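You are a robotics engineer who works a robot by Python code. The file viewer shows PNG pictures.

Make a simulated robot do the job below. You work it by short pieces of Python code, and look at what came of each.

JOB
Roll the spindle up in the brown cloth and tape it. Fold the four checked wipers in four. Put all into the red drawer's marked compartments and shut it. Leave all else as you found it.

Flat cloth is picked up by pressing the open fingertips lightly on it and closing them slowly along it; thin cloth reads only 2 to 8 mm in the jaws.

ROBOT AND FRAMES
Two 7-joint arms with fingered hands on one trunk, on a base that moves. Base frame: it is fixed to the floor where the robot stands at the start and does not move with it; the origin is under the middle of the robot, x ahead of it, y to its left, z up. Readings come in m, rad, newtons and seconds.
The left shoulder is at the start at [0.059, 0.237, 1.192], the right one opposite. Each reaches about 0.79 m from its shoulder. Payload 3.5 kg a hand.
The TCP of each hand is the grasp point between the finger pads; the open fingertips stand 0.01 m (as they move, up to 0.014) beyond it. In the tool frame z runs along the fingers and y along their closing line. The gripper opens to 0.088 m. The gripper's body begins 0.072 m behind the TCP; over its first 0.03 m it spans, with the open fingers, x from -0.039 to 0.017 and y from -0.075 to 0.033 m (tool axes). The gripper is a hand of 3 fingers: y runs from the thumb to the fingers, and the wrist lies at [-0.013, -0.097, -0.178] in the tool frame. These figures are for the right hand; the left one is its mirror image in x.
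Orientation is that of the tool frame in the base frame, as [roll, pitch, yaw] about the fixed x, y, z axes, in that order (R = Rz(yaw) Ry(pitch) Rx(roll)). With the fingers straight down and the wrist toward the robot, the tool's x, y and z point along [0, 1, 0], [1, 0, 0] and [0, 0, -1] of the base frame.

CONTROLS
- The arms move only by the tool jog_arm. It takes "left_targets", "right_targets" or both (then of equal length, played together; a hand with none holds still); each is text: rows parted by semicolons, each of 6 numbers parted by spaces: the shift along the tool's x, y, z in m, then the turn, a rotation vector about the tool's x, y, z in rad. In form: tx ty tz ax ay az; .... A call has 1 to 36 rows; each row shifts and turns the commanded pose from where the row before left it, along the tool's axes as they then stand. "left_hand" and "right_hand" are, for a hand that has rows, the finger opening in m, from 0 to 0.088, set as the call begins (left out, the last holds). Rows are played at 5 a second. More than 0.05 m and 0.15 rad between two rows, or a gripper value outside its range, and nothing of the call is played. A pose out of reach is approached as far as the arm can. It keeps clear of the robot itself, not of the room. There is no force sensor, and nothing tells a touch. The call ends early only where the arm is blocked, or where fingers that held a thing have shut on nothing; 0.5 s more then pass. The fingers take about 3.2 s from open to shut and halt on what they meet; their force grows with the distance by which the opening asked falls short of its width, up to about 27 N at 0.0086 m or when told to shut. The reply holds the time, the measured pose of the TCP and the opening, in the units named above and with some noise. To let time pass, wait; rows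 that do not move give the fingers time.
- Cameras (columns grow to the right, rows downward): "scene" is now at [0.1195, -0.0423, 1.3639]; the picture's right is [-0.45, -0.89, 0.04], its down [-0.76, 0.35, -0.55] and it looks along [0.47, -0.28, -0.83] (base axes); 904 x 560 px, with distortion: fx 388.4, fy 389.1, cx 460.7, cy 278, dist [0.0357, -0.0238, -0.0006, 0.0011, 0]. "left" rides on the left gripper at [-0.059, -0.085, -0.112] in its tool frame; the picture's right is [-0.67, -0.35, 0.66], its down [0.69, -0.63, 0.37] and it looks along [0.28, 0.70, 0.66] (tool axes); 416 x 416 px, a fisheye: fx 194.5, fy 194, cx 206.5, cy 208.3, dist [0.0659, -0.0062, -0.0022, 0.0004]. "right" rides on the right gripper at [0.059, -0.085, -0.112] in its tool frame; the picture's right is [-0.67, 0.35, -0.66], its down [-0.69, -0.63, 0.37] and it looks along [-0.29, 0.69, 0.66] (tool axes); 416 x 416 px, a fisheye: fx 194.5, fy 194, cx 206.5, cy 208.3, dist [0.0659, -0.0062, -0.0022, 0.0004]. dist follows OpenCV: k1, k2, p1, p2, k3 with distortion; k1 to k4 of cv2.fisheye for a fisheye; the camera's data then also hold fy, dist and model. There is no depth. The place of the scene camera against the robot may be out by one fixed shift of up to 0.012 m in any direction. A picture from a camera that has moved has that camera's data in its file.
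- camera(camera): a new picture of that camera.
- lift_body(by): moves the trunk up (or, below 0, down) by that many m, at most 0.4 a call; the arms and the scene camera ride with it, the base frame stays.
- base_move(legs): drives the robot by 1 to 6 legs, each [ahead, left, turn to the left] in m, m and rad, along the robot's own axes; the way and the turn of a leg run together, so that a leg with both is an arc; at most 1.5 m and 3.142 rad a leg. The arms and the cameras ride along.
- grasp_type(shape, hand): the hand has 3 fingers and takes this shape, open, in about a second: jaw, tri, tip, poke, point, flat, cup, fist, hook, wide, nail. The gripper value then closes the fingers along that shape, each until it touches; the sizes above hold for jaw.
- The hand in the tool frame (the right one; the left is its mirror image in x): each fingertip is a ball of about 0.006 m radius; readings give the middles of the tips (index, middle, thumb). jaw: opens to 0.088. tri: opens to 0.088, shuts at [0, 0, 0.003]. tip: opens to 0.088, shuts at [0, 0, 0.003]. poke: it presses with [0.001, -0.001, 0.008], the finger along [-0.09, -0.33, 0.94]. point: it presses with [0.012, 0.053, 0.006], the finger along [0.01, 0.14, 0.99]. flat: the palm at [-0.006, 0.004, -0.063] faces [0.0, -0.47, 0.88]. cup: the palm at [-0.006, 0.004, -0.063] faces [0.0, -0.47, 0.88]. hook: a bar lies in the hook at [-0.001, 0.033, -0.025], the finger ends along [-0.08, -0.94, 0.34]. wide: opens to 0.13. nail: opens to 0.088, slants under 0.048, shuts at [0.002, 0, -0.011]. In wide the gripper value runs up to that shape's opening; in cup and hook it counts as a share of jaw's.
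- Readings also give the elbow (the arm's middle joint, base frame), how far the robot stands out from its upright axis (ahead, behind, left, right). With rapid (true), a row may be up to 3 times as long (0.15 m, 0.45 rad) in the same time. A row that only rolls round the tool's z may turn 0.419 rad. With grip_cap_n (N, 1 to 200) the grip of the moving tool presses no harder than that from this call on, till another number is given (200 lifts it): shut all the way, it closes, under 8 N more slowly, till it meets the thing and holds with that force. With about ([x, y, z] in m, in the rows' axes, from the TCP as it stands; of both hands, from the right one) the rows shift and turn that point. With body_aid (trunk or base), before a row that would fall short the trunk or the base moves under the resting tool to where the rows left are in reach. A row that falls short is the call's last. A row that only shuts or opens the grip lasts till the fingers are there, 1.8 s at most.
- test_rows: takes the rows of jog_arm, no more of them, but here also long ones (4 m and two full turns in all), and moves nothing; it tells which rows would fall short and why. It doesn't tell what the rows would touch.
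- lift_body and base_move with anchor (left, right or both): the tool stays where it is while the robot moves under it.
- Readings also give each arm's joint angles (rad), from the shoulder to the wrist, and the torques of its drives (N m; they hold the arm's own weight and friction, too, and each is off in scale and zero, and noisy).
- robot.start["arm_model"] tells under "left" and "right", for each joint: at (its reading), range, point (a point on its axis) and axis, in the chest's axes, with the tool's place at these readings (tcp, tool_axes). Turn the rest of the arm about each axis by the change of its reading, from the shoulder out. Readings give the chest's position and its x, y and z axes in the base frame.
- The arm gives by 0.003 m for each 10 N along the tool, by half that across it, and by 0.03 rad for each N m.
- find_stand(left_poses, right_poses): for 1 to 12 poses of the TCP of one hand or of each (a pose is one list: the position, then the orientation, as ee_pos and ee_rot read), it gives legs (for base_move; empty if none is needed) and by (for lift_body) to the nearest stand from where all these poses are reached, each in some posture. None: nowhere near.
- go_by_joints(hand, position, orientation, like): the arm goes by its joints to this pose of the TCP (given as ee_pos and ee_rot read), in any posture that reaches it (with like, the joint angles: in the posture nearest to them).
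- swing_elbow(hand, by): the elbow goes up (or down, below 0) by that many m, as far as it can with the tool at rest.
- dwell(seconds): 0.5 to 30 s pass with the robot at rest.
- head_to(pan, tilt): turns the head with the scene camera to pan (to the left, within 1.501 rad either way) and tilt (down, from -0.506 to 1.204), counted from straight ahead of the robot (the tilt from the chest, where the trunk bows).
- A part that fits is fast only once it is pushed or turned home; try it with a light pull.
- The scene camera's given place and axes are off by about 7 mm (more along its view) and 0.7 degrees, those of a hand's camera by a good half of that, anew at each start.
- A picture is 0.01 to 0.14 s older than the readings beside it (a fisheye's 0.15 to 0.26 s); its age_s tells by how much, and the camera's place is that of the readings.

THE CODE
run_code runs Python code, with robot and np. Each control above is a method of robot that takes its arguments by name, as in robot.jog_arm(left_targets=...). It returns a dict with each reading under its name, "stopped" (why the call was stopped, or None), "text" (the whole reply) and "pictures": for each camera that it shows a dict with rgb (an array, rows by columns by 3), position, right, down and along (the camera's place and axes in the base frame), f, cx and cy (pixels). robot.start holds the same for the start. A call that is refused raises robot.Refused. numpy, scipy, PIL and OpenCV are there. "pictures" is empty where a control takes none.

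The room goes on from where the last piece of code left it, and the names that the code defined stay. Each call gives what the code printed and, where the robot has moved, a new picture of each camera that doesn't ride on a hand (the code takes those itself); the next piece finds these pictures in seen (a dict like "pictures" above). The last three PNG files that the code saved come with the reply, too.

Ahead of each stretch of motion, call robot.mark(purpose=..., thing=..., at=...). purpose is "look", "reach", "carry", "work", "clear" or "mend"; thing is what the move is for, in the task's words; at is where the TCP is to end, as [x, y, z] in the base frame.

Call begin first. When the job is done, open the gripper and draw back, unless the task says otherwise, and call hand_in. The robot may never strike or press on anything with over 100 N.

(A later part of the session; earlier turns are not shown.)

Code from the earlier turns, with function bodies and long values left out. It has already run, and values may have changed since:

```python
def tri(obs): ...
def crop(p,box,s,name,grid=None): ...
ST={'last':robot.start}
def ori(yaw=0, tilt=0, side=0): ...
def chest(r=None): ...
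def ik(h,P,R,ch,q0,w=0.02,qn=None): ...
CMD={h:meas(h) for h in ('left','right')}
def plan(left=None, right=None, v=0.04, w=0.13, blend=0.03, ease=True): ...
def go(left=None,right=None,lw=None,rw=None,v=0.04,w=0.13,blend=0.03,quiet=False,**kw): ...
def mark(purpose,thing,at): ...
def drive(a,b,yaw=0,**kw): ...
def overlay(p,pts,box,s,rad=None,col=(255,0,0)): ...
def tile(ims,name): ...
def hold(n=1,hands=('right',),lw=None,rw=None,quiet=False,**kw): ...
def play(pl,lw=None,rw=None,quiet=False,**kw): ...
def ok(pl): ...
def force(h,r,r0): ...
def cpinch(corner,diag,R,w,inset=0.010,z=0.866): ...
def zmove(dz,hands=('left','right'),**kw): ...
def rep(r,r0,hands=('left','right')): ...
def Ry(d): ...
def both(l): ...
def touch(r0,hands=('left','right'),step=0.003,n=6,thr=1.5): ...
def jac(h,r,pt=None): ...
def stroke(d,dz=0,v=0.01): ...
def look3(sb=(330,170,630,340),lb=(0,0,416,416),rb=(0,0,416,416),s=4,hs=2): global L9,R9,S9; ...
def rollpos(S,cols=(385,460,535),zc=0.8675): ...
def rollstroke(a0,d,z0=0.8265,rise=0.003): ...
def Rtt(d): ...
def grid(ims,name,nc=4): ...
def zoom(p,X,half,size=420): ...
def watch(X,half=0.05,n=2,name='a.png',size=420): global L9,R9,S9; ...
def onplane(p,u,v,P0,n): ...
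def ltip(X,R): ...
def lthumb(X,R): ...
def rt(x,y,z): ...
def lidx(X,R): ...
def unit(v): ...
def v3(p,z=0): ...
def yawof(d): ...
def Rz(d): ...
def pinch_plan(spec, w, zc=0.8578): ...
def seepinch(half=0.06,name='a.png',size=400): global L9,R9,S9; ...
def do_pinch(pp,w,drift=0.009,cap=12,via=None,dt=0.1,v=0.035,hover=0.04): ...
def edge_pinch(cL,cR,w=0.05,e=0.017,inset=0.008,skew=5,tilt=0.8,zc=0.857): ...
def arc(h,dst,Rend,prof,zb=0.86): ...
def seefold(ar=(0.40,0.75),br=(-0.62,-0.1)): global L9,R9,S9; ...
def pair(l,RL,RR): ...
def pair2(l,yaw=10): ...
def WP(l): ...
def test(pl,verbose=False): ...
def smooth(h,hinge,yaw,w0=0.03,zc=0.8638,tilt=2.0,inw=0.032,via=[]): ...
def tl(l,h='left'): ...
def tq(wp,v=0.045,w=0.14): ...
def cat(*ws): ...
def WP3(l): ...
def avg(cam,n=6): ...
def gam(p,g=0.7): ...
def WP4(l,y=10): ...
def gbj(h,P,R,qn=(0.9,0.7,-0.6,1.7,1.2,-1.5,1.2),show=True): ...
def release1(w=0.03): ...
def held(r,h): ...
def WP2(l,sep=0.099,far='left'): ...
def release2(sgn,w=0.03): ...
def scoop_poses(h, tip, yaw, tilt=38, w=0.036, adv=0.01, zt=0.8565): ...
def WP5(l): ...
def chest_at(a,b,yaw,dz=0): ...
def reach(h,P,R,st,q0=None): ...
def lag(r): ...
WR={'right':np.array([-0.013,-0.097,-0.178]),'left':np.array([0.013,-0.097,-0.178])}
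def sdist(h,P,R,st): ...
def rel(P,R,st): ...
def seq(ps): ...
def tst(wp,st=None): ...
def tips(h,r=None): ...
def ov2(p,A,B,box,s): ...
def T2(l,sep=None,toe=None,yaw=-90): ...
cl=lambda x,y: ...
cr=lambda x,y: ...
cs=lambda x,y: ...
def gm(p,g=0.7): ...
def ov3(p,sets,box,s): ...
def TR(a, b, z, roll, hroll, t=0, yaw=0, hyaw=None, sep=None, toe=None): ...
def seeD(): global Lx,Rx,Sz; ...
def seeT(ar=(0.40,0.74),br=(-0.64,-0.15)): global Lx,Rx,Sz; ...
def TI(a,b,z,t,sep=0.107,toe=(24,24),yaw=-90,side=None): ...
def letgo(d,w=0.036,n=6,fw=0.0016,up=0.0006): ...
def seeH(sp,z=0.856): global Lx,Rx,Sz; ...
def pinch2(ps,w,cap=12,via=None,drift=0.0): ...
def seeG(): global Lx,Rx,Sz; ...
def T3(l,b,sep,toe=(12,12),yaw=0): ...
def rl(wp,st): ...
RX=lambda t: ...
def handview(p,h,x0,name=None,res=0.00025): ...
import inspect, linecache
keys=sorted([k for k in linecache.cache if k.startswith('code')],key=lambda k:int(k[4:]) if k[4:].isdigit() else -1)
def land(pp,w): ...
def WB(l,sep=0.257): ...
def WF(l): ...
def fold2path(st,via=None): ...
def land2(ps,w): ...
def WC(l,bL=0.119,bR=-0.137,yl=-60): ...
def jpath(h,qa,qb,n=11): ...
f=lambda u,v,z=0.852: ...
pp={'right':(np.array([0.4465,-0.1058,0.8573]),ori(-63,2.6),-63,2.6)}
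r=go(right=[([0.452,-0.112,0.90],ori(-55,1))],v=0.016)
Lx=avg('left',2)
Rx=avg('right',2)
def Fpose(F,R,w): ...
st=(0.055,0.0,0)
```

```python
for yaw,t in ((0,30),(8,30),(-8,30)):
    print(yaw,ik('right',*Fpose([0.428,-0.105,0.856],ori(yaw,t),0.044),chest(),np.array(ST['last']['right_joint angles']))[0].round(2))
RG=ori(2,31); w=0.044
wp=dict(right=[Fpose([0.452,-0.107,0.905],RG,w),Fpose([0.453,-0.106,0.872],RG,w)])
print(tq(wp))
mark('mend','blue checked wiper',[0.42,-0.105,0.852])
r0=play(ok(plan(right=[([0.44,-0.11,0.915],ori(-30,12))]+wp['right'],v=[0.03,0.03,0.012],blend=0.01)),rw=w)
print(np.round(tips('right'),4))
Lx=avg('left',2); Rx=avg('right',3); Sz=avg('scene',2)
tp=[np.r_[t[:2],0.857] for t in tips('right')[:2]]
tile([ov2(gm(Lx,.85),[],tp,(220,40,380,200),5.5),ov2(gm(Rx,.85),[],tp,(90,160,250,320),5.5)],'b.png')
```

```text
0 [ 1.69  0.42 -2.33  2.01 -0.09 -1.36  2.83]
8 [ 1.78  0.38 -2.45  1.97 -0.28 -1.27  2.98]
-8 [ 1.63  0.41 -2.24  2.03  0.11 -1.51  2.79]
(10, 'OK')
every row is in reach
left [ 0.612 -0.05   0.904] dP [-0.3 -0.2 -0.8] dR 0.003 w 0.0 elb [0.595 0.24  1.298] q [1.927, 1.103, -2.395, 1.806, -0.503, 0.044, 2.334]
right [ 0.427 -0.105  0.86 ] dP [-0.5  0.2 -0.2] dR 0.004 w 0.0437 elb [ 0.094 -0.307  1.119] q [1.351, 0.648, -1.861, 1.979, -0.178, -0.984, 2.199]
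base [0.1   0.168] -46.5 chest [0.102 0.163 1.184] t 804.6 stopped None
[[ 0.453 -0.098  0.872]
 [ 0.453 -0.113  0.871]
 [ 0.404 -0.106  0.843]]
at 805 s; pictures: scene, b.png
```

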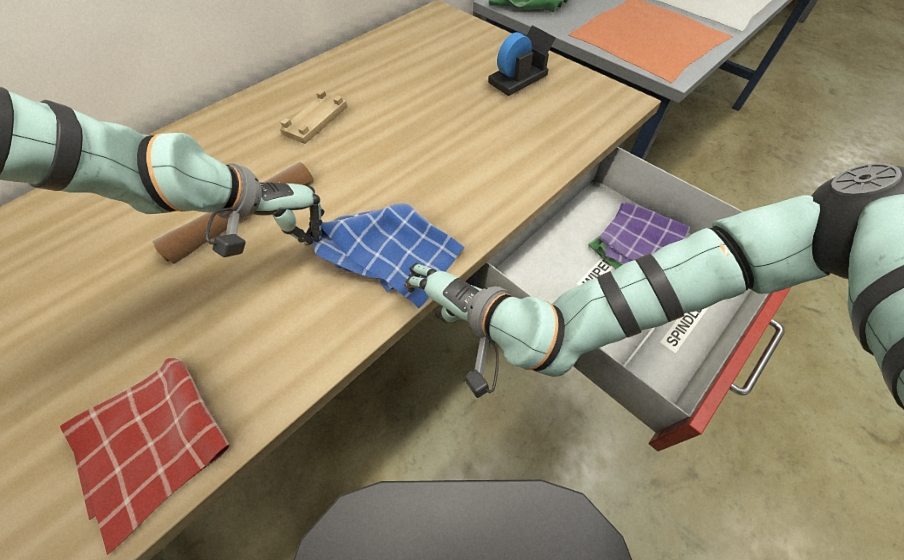

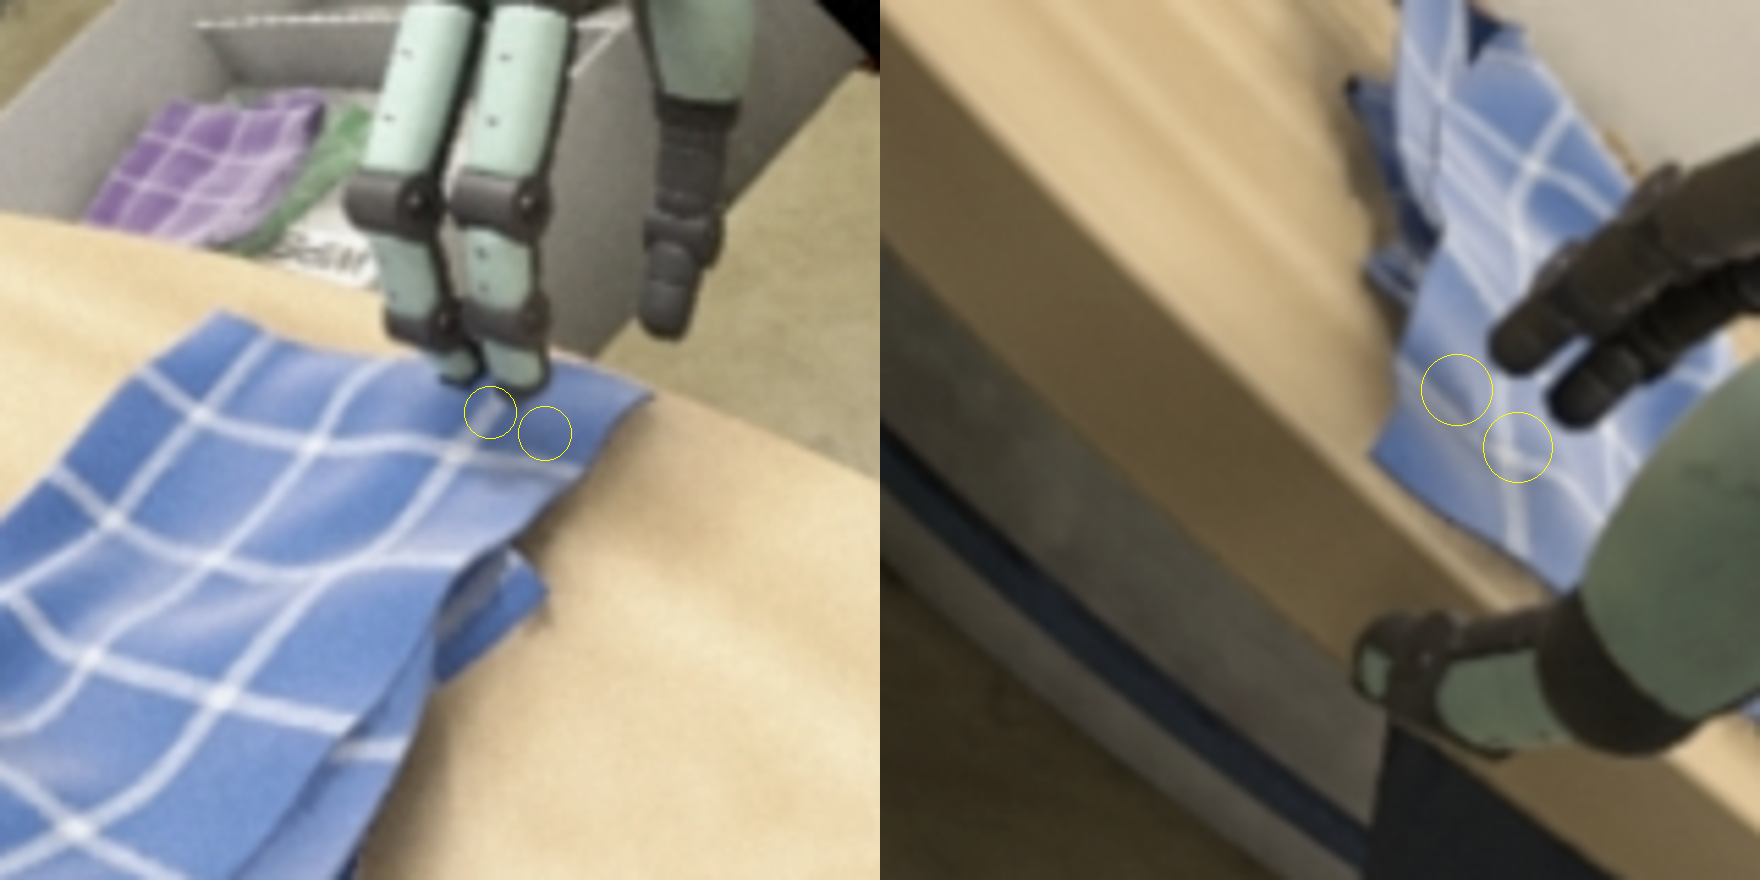

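```python
w=0.044
r=go(right=[Fpose([0.4555,-0.106,0.8555],RG,w)],v=0.006,quiet=True); rep(r,r0,['right'])
r=go(right=[Fpose([0.4285,-0.105,0.8555],RG,w)],v=0.007,quiet=True); rep(r,r0,['right'])
print(np.round(tips('right'),4))
Lx=avg('left',2); Rx=avg('right',2)
tile([overlay(gm(Lx,.85),[],(220,40,380,200),5.5),overlay(gm(Rx,.85),[],(90,160,250,320),5.5)],'b.png')
```

```text
right cmd 0.8437 meas 0.8448 F [-2.8 -1.4  4.4] dt [-1.69 -0.76 -0.93 -0.47  0.19  0.4   0.04] [0.003 0.004 0.003]
right cmd 0.8437 meas 0.8447 F [-0.2 -0.7  4.4] dt [-2.4   0.04 -1.75 -0.51  0.33  0.48  0.02] [0.003 0.003 0.003]
[[ 0.428 -0.097  0.857]
 [ 0.429 -0.112  0.857]
 [ 0.379 -0.105  0.828]]
at 807 s; pictures: scene, b.png
```

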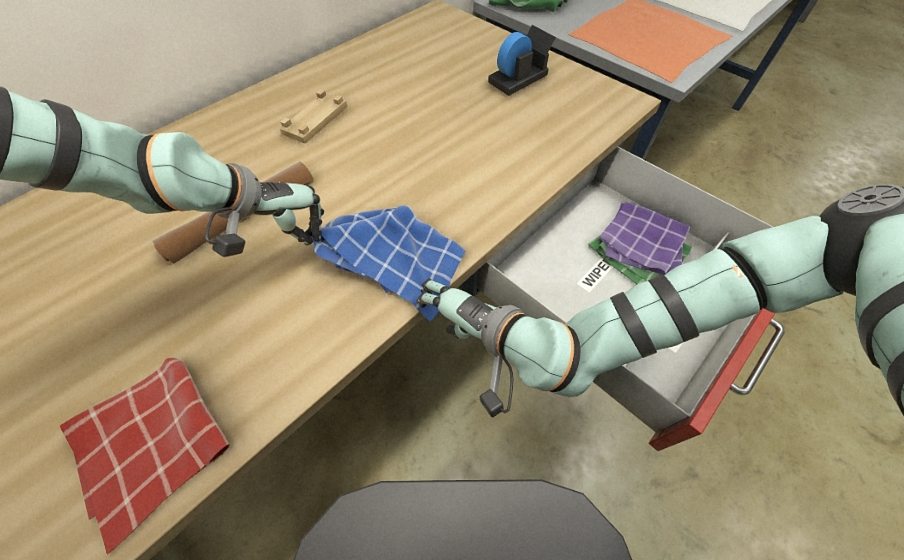

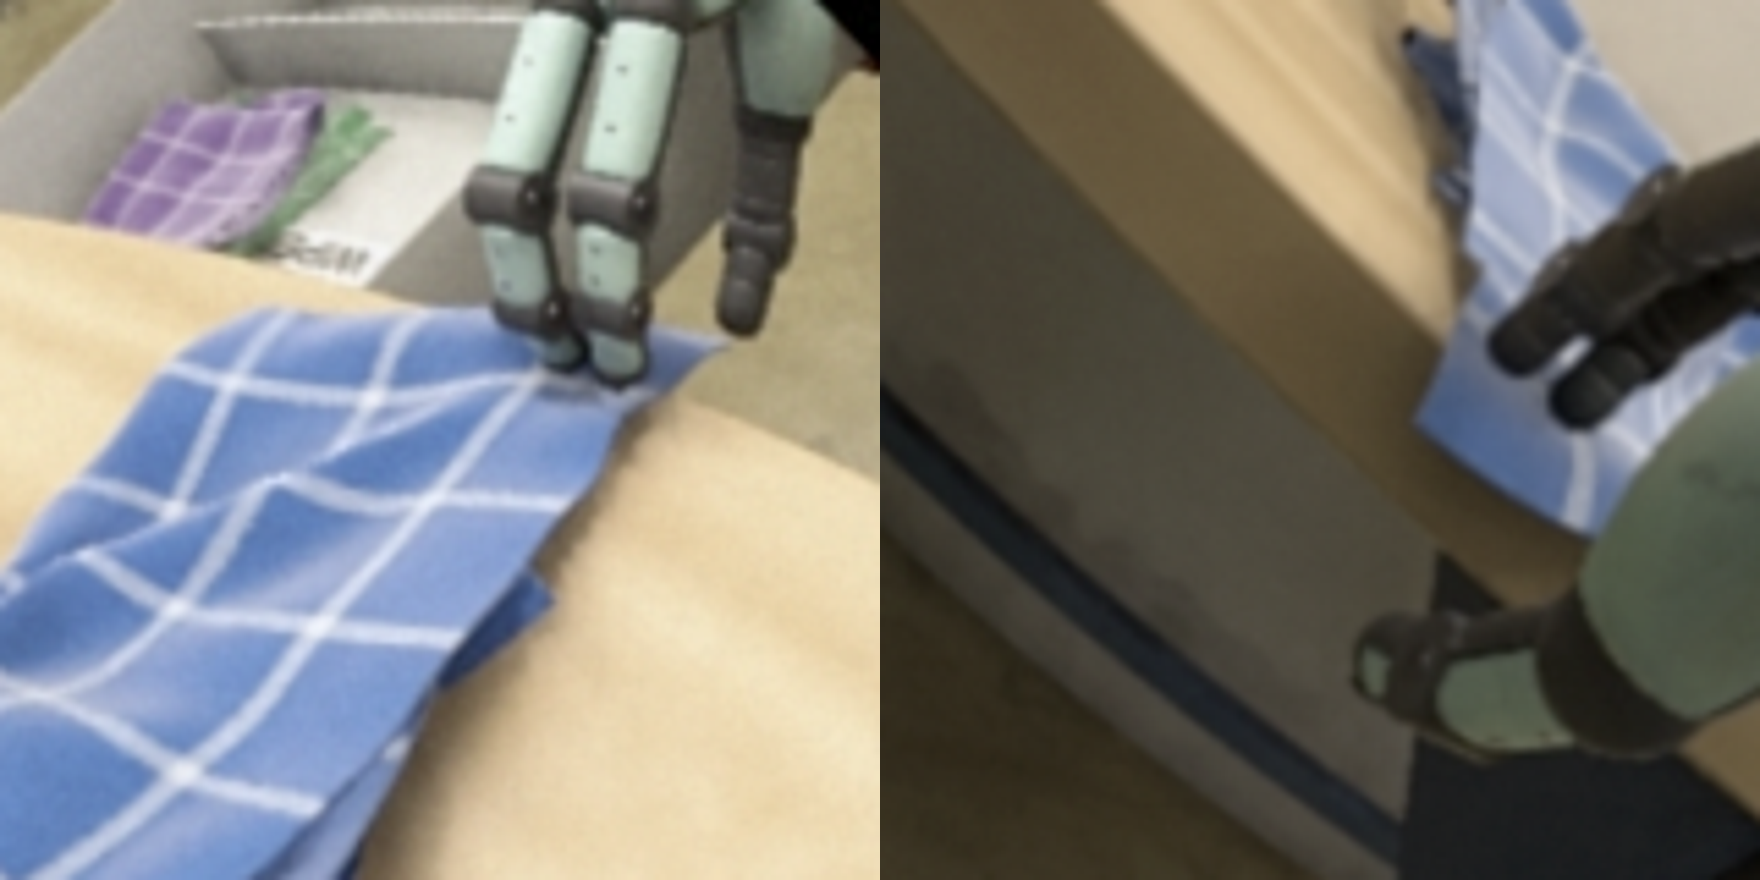

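```python
pl=[]
for i in range(1,12):
    wi=max(0,0.044-0.0055*i); s=min(1,max(0,(i-3)/5))
    pl.append(Fpose([0.4285-0.007*s,-0.105,0.8565+0.003*s],RG,wi))
r=play({'right':pl},rw=0.0,quiet=True); rep(r,r0,['right']); print(r['right_fingertips'])
r=go(right=[([0.425,-0.112,0.90],ori(-4,26))],v=0.016)
print([round(held(r,h),4) for h in ('left','right')])
Lx=avg('left',2); Rx=avg('right',2)
tile([overlay(gm(Lx,.85),[],(130,30,400,330),3.1),overlay(gm(Rx,.85),[],(16,80,286,380),3.1)],'b.png')
```

```text
right cmd 0.8590 meas 0.8588 F [-0.8 -0.4  0.7] dt [-0.43 -0.2  -0.16 -0.11 -0.06  0.07  0.05] [0.003 0.004 0.005]
[[0.0056, 0.0008, 0.003], [-0.0088, -0.0007, 0.0041], [-0.0008, -0.0066, 0.0046]]
left [ 0.612 -0.05   0.904] dP [-0.1 -0.3 -1. ] dR 0.003 w 0.0 elb [0.595 0.24  1.298] q [1.92, 1.101, -2.391, 1.803, -0.503, 0.044, 2.332]
right [ 0.424 -0.112  0.901] dP [-0.6  0.3  0.6] dR 0.002 w 0.0 elb [ 0.103 -0.31   1.16 ] q [1.473, 0.672, -1.824, 2.098, 0.175, -1.133, 2.149]
base [0.1   0.168] -46.5 chest [0.102 0.164 1.185] t 811.4 stopped None
[np.float64(0.0114), np.float64(0.0066)]
at 811 s; pictures: scene, b.png
```

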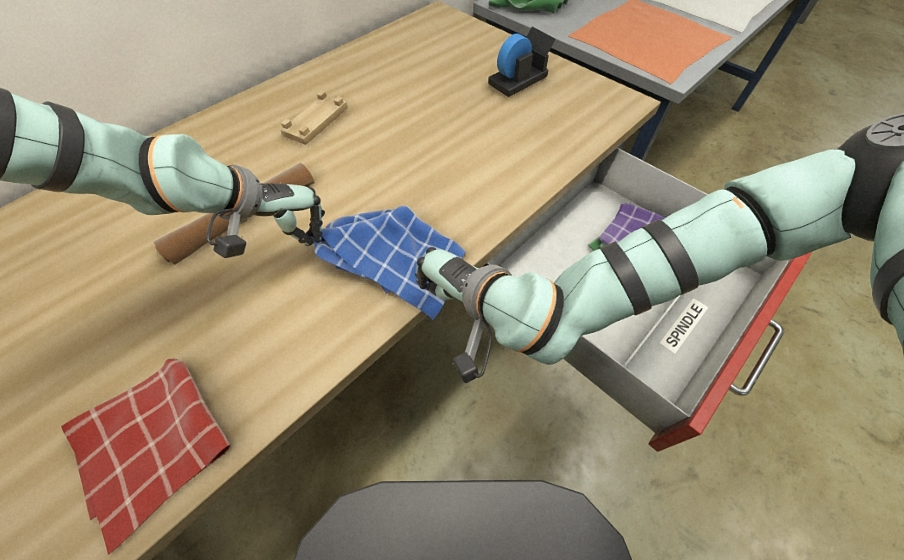

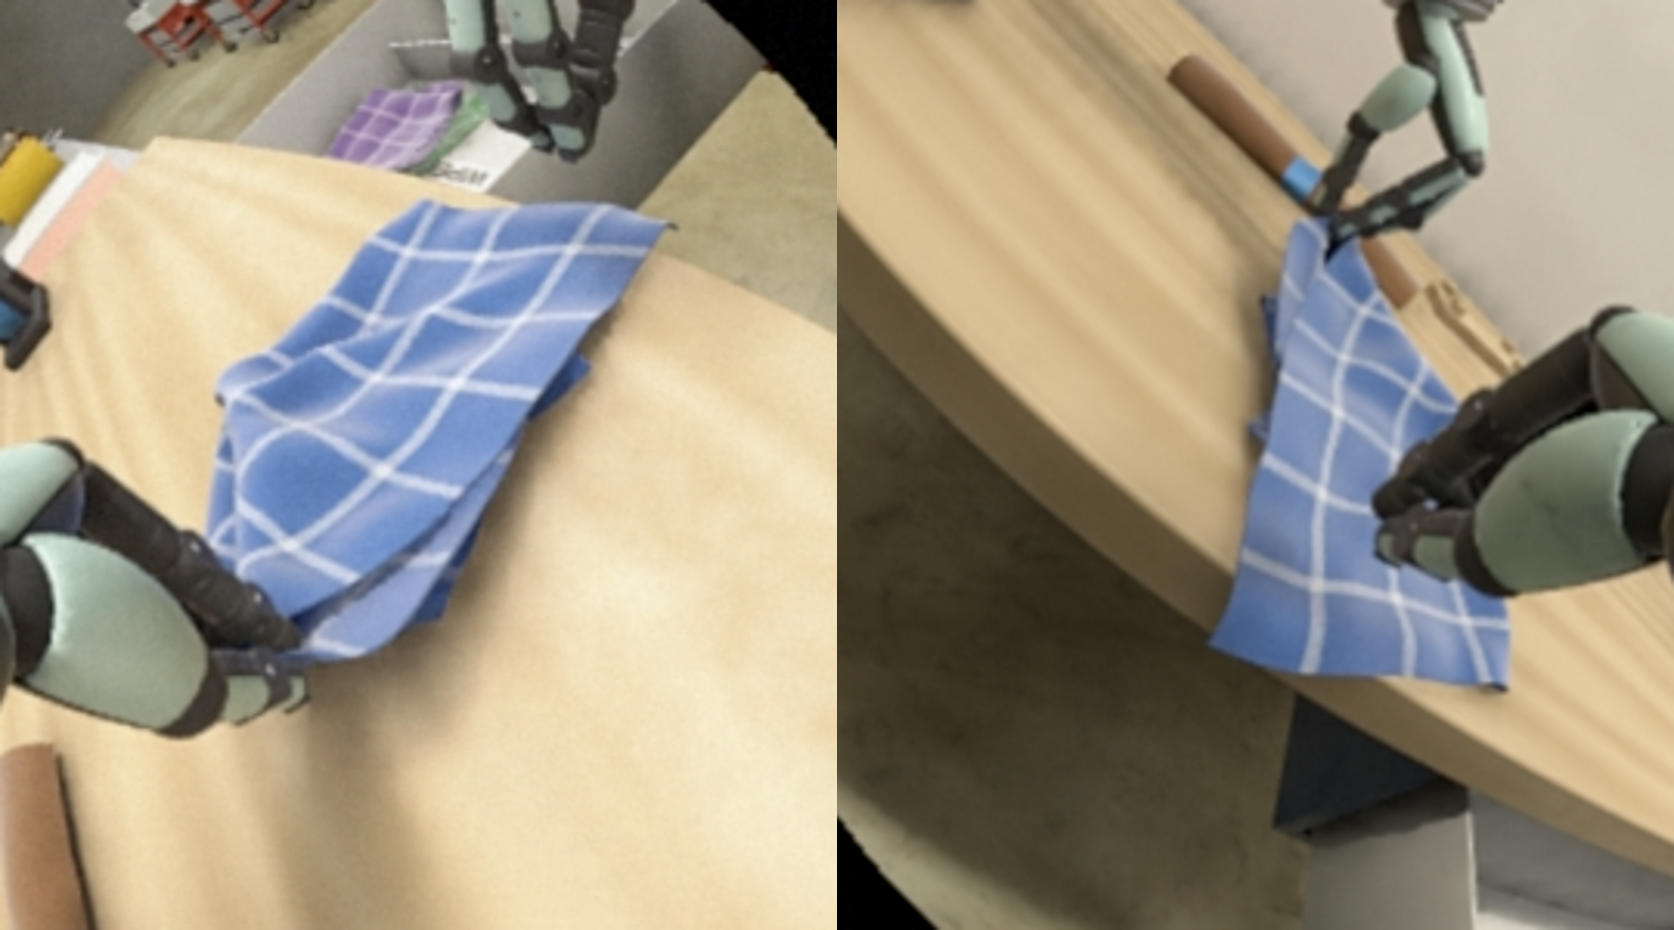

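```python
Sz=avg('scene',4); Lx=avg('left',3); Rx=avg('right',3)
crop(Sz,(400,270,470,330),12,'a.png',10)
L_=lambda u,v:(Lx,130+u/3.1,30+v/3.1); R_=lambda u,v:(Rx,16+(u-837)/3.1,80+v/3.1)
print('corner',tri([L_(677,229),R_(1210,643)]))
print('stripe end',tri([L_(611,205),R_(1310,672)]),'cross',tri([L_(568,247),R_(1318,586)]),'stripe2',tri([L_(500,207),R_(1408,678)]),'cross2',tri([L_(513,321),R_(1324,497)]))
tile([overlay(gm(Lx,.85),[],(280,70,370,160),9),overlay(gm(Rx,.85),[],(115,235,205,325),9)],'b.png')
```

```text
corner (array([ 0.405, -0.095,  0.839]), [0.0012, 0.0012])
stripe end (array([ 0.409, -0.124,  0.846]), [0.0019, 0.0019]) cross (array([ 0.44, -0.12,  0.85]), [0.0006, 0.0006]) stripe2 (array([ 0.43 , -0.167,  0.849]), [0.0013, 0.0013]) cross2 (array([ 0.48 , -0.114,  0.852]), [0.0009, 0.0009])
at 811 s; pictures: a.png, b.png
```

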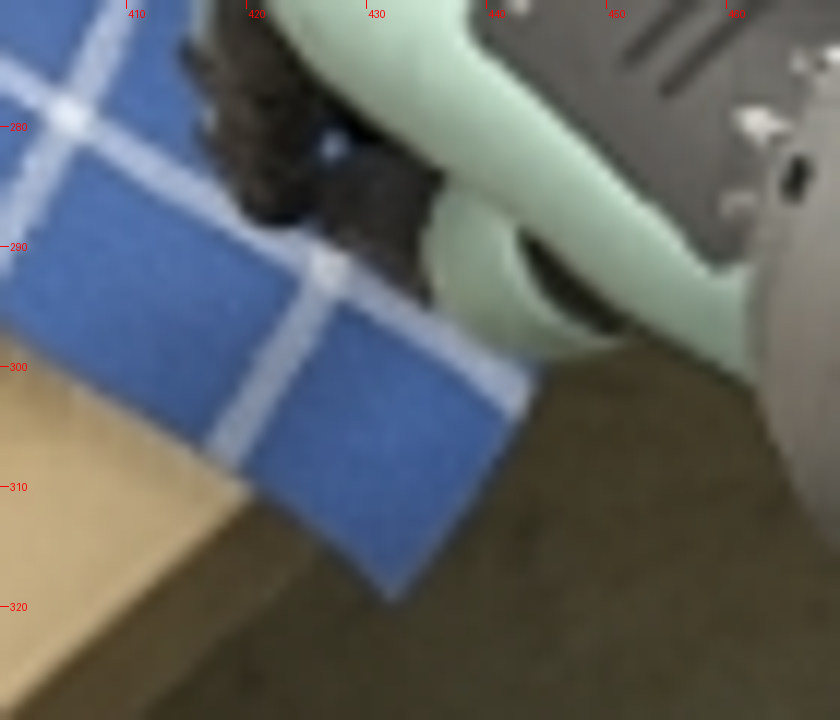

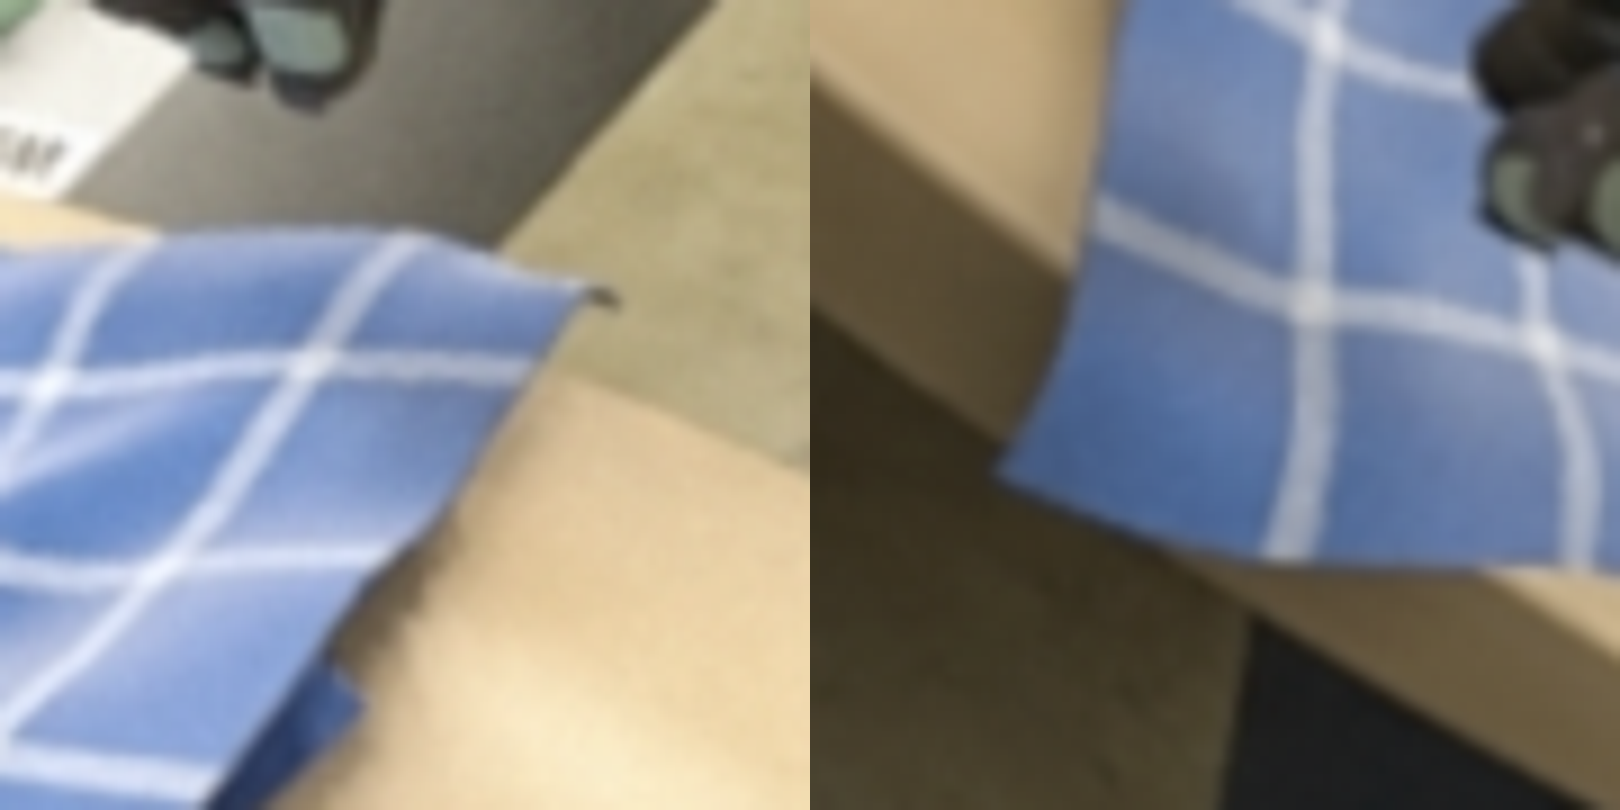

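```python
def Tpose(T,R,w): return (np.array(T)-R@np.array([0,-w/2-0.0065,0.003]),R)
RG=ori(-4,52); w=0.04
wp=dict(right=[([0.405,-0.11,0.885],ori(-4,38)),Tpose([0.383,-0.107,0.835],RG,w),Tpose([0.390,-0.107,0.824],RG,w),Tpose([0.414,-0.107,0.825],RG,w),Tpose([0.414,-0.107,0.846],RG,w)])
print(tq(wp))
mark('mend','blue checked wiper',[0.42,-0.107,0.858])
r0=play(ok(plan(**wp,v=[0.016,0.016,0.012,0.01,0.008],blend=0.004)),rw=w)
print(np.round(tips('right'),4))
Lx=avg('left',2); Rx=avg('right',2)
tile([overlay(gm(Lx,.85),[],(240,30,380,170),6),overlay(gm(Rx,.7),[],(100,170,240,310),6)],'b.png')
```

```text
(6, 'OK')
every row is in reach
left [ 0.612 -0.05   0.904] dP [-0.2 -0.1 -0.9] dR 0.003 w 0.0 elb [0.595 0.24  1.298] q [1.922, 1.103, -2.393, 1.803, -0.503, 0.045, 2.332]
right [ 0.427 -0.108  0.868] dP [-0.5  0.2 -0.5] dR 0.005 w 0.0384 elb [ 0.064 -0.29   1.05 ] q [1.1, 0.611, -1.806, 1.892, -0.613, -1.269, 2.456]
base [0.1   0.168] -46.5 chest [0.102 0.164 1.185] t 814.0 stopped None
[[ 0.446 -0.104  0.886]
 [ 0.446 -0.118  0.886]
 [ 0.413 -0.107  0.845]]
at 814 s; pictures: scene, b.png
```

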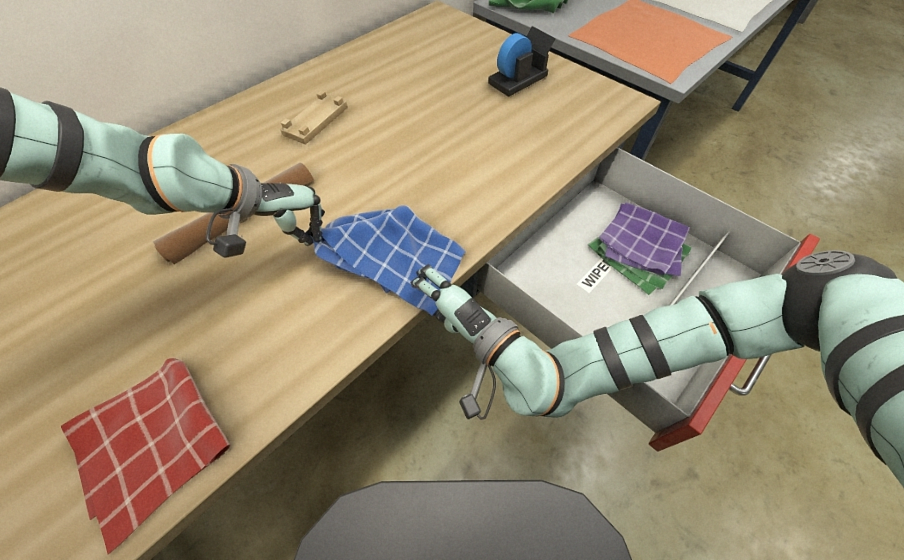

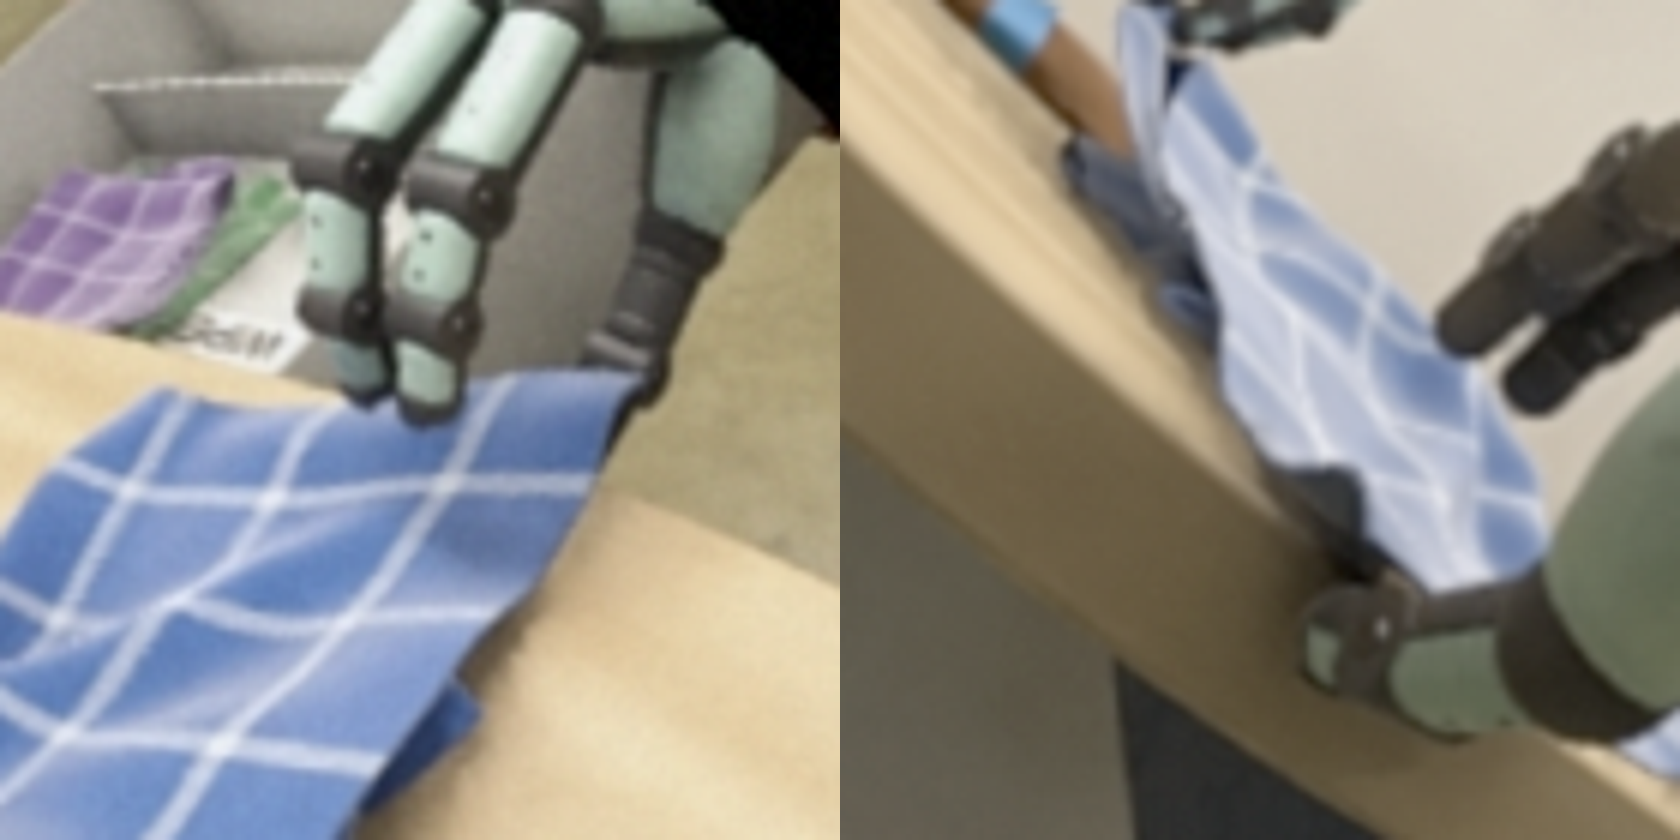

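```python
P0=CMD['right'][0]; P1=np.array([0.4235,-0.1075,0.8605])
r=play({'right':[(P0+(P1-P0)*min(1,max(0,(i-2)/6)),RG) for i in range(1,11)]},rw=0.0,quiet=True); print(r['right_fingertips'],np.round(tips('right'),4))
r=go(right=[([0.43,-0.113,0.90],ori(-8,42))],v=0.016)
print([round(held(r,h),4) for h in ('left','right')])
Lx=avg('left',2); Rx=avg('right',2)
tile([overlay(gm(Lx,.85),[],(130,30,400,330),3.1),overlay(gm(Rx,.85),[],(16,80,286,380),3.1)],'b.png')
```

```text
[[0.0052, -0.0029, 0.0022], [-0.0101, -0.0008, 0.0031], [-0.0015, -0.0101, 0.0022]] [[ 0.424 -0.103  0.857]
 [ 0.424 -0.118  0.859]
 [ 0.419 -0.109  0.852]]
left [ 0.612 -0.05   0.904] dP [-0.2 -0.1 -0.8] dR 0.003 w 0.0 elb [0.595 0.24  1.298] q [1.927, 1.103, -2.395, 1.806, -0.503, 0.045, 2.334]
right [ 0.43  -0.113  0.9  ] dP [-0.2 -0.3 -0.3] dR 0.005 w 0.0 elb [ 0.074 -0.304  1.085] q [1.21, 0.654, -1.733, 2.059, -0.199, -1.297, 2.241]
base [0.1   0.168] -46.5 chest [0.102 0.164 1.184] t 819.3 stopped None
[np.float64(0.0114), np.float64(0.0073)]
at 819 s; pictures: scene, b.png
```

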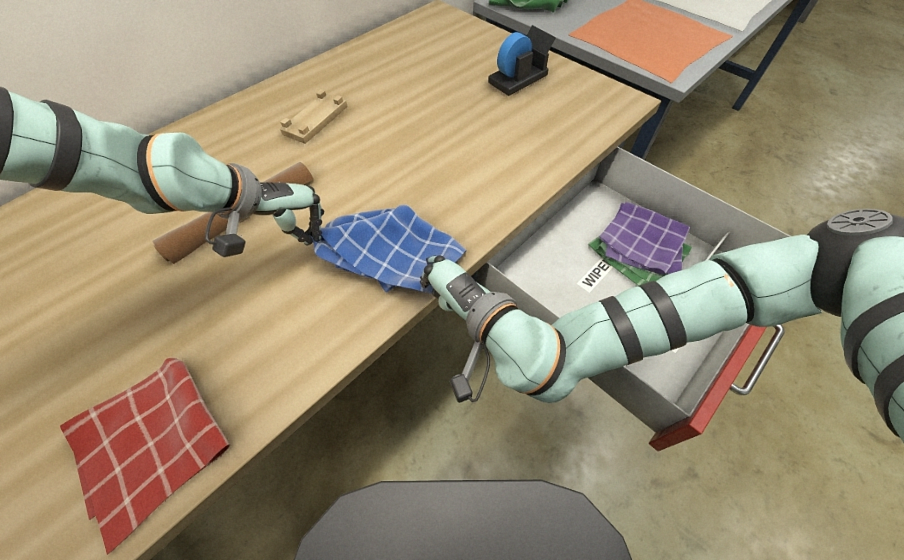

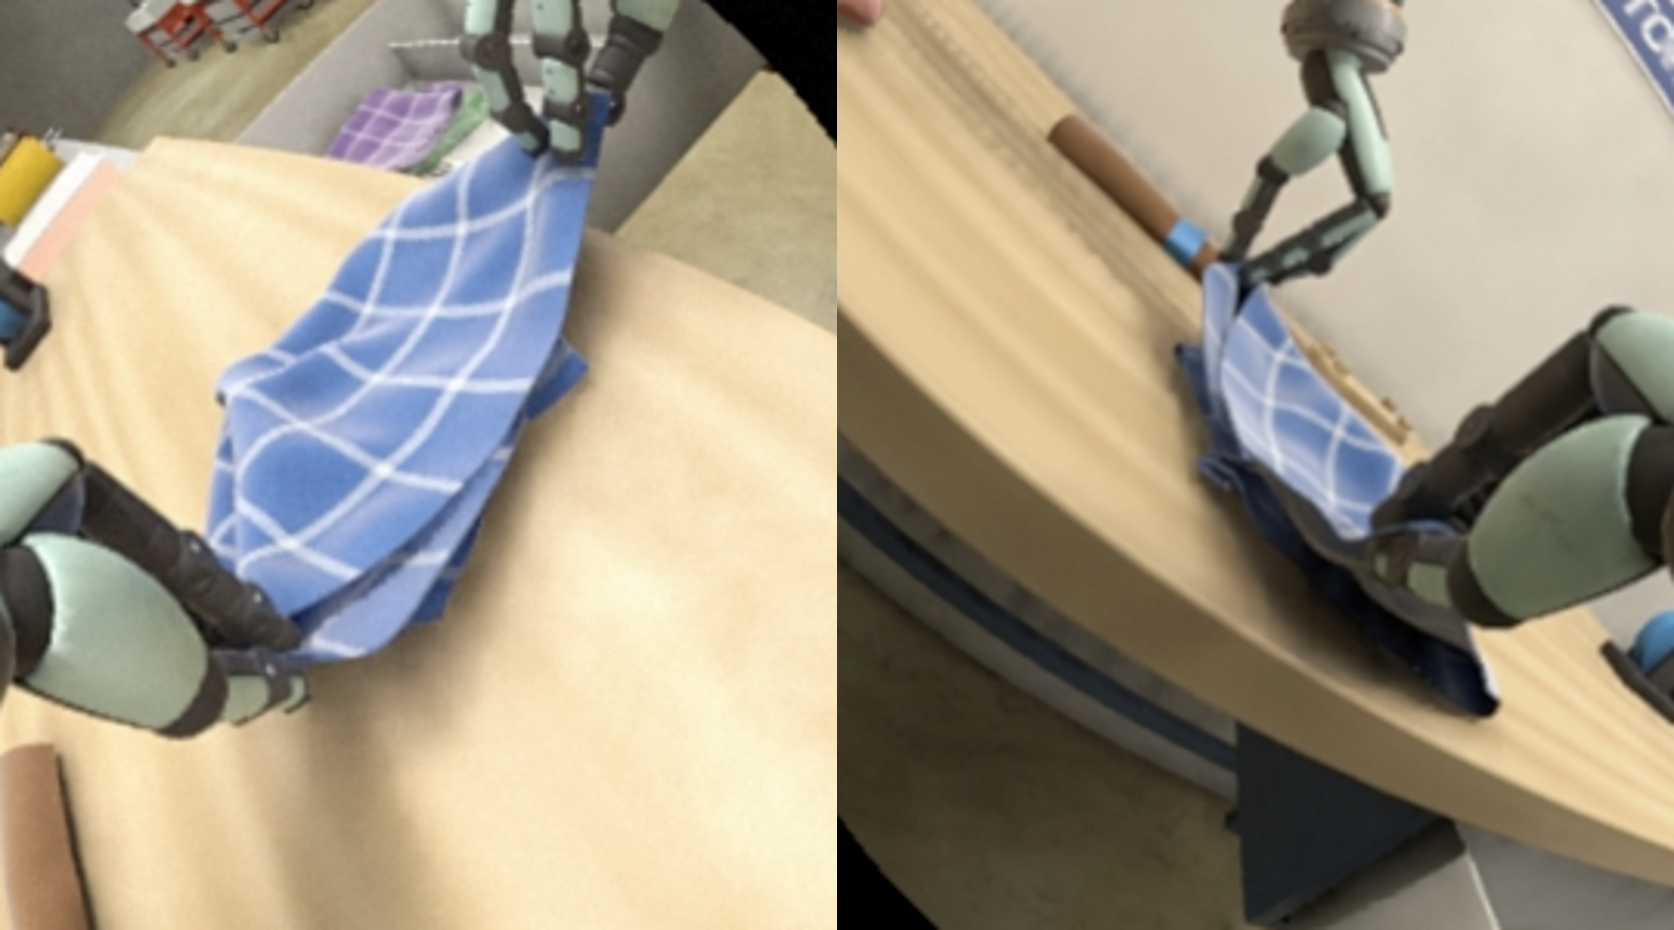

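```python
st=(0.055,0.0,0)
lift=dict(left=[([0.612,-0.04,0.98],ori(-95,0,-3)),([0.595,-0.035,1.08],ori(-100,0,-6)),([0.56,-0.055,1.17],ori(-105,-2,-6))],right=[([0.428,-0.14,0.98],ori(-18,24,4)),([0.415,-0.195,1.08],ori(-28,8,15)),([0.378,-0.228,1.17],ori(-33,-2,25))])
print([round(np.linalg.norm(np.array(a[0])-b[0]),3) for a,b in zip(lift['left'],lift['right'])])
comb=WC([(0.53,1.195,-6,30,10),(0.385,1.17,-24,34,16),(0.395,0.92,-26,35,26),(0.44,0.873,-28,33,28),(0.50,0.870,-28,32,28),(0.725,0.874,8,32,12)],0.118,-0.136,-62)
cr=rl(comb,st)
print(tq(cat(lift,cr)))
wp=cat(lift,{h:cr[h][:1] for h in cr})
mark('mend','blue checked wiper',(cr['left'][0][0]+cr['right'][0][0])/2)
r=play(ok(plan(**wp,v=0.03,blend=0.03)))
print([round(held(r,h),4) for h in ('left','right')])
seeG()
```

```text
[np.float64(0.209), np.float64(0.241), np.float64(0.251)]
(27, 'OK')
every row is in reach
left [ 0.511 -0.096  1.195] dP [-1.6 -0.9  0.3] dR 0.005 w 0.0 elb [0.564 0.303 1.368] q [2.262, 1.319, -1.965, 1.778, -0.585, 0.848, 2.318]
right [ 0.329 -0.271  1.194] dP [ 0.1 -0.9 -0.5] dR 0.006 w 0.0 elb [-0.083 -0.313  1.319] q [1.909, 1.419, -1.401, 1.944, 2.203, -1.086, 1.292]
base [0.1   0.168] -46.5 chest [0.102 0.163 1.184] t 822.7 stopped None
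[np.float64(0.0102), np.float64(0.007)]
at 825 s; pictures: scene, b.png, a.png
```

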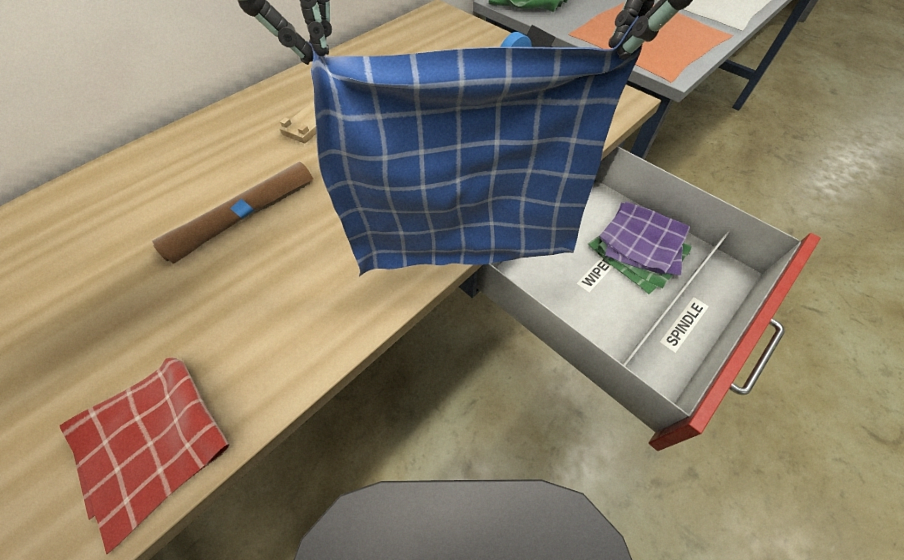

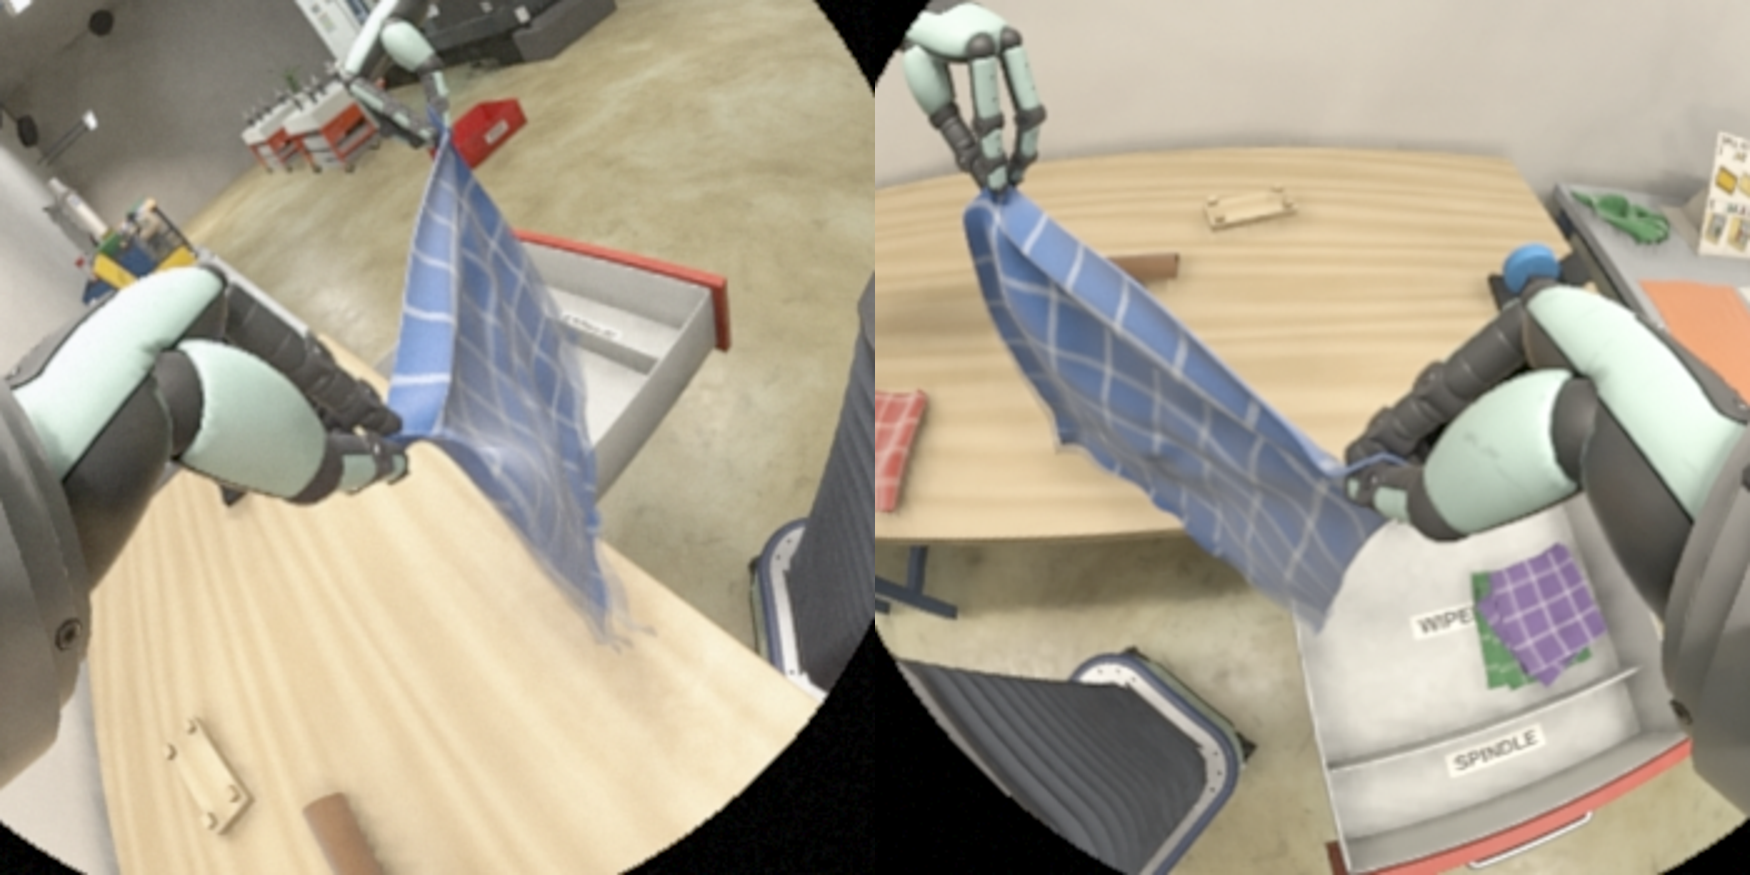

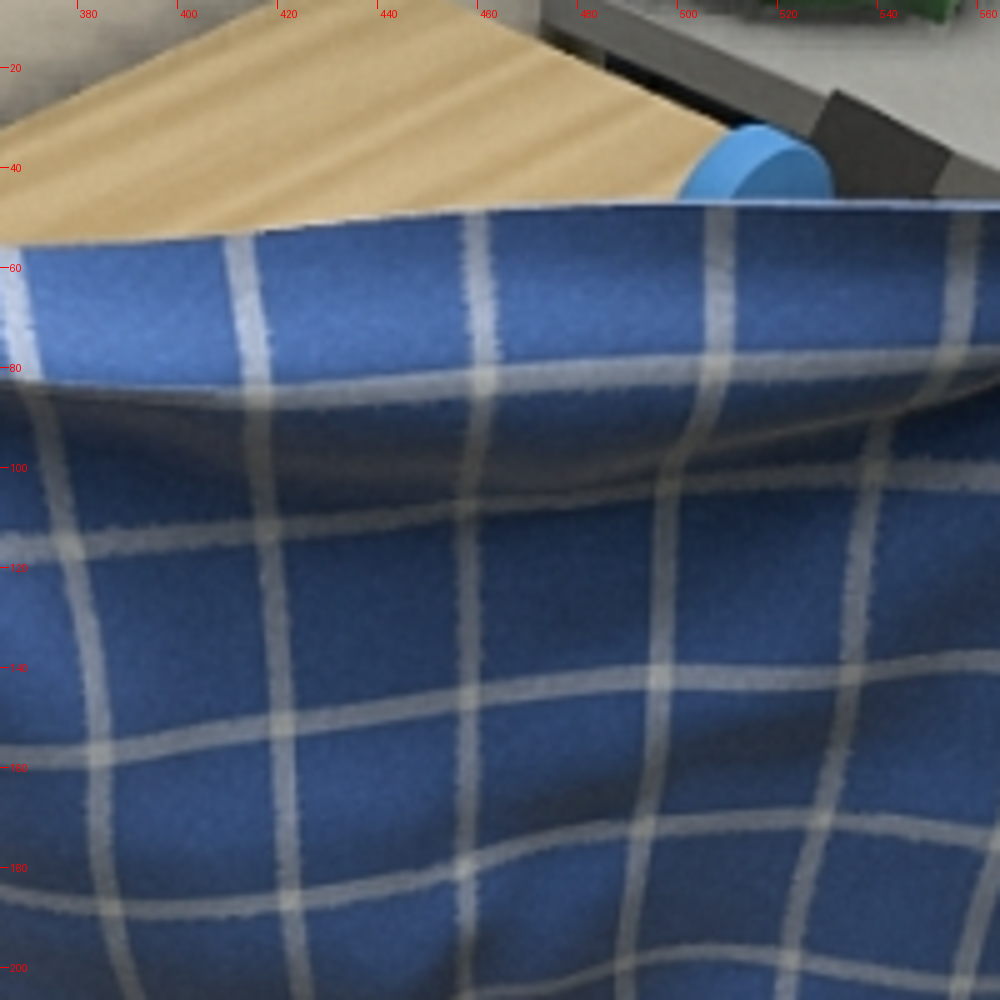

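```python
mark('carry','blue checked wiper',[0.53,-0.009,1.195])
drive(0.055,0.0,0)
wp=WC([(0.385,1.17,-24,34,16),(0.395,0.92,-26,35,26),(0.44,0.873,-28,33,28),(0.51,0.870,-26,32,28)],0.121,-0.140,-62)
print(tq(wp))
mark('work','blue checked wiper',[0.51,-0.009,0.871])
r=play(ok(plan(**wp,v=[0.04,0.04,0.022,0.02],blend=0.03)))
print([round(held(r,h),4) for h in ('left','right')])
Sz=avg('scene',3); crop(Sz,(345,255,595,410),6.5,'a.png',20)
Lx=avg('left',2); Rx=avg('right',2)
tile([overlay(Lx,[],(100,100,400,400),2.6),overlay(Rx,[],(16,116,316,416),2.6)],'b.png')
```

```text
left [0.53  0.119 1.194] dP [0. 0. 0.] dR 0.000 w 0.0 elb [0.277 0.431 1.367] q [2.258, 1.319, -1.965, 1.78, -0.583, 0.845, 2.316]
right [ 0.53  -0.134  1.195] dP [0. 0. 0.] dR 0.000 w 0.0 elb [ 0.276 -0.463  1.319] q [1.909, 1.419, -1.401, 1.946, 2.201, -1.087, 1.295]
base [0.056 0.001] 0.1 chest [0.059 0.    1.184] t 827.8 stopped None
(13, 'OK')
every row is in reach
left [0.509 0.119 0.87 ] dP [-0.7 -2.3  0.4] dR 0.010 w 0.0 elb [0.361 0.412 1.184] q [1.443, 1.004, -1.847, 1.552, -0.449, 0.677, 1.993]
right [ 0.509 -0.139  0.87 ] dP [-0.5  0.9  0.4] dR 0.007 w 0.0 elb [ 0.349 -0.427  1.166] q [1.321, 1.038, -1.546, 1.635, 2.161, -0.895, 0.682]
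base [0.056 0.002] 0.0 chest [ 0.06  -0.     1.183] t 832.1 stopped None
[np.float64(0.0104), np.float64(0.0061)]
at 834 s; pictures: scene, a.png, b.png
```

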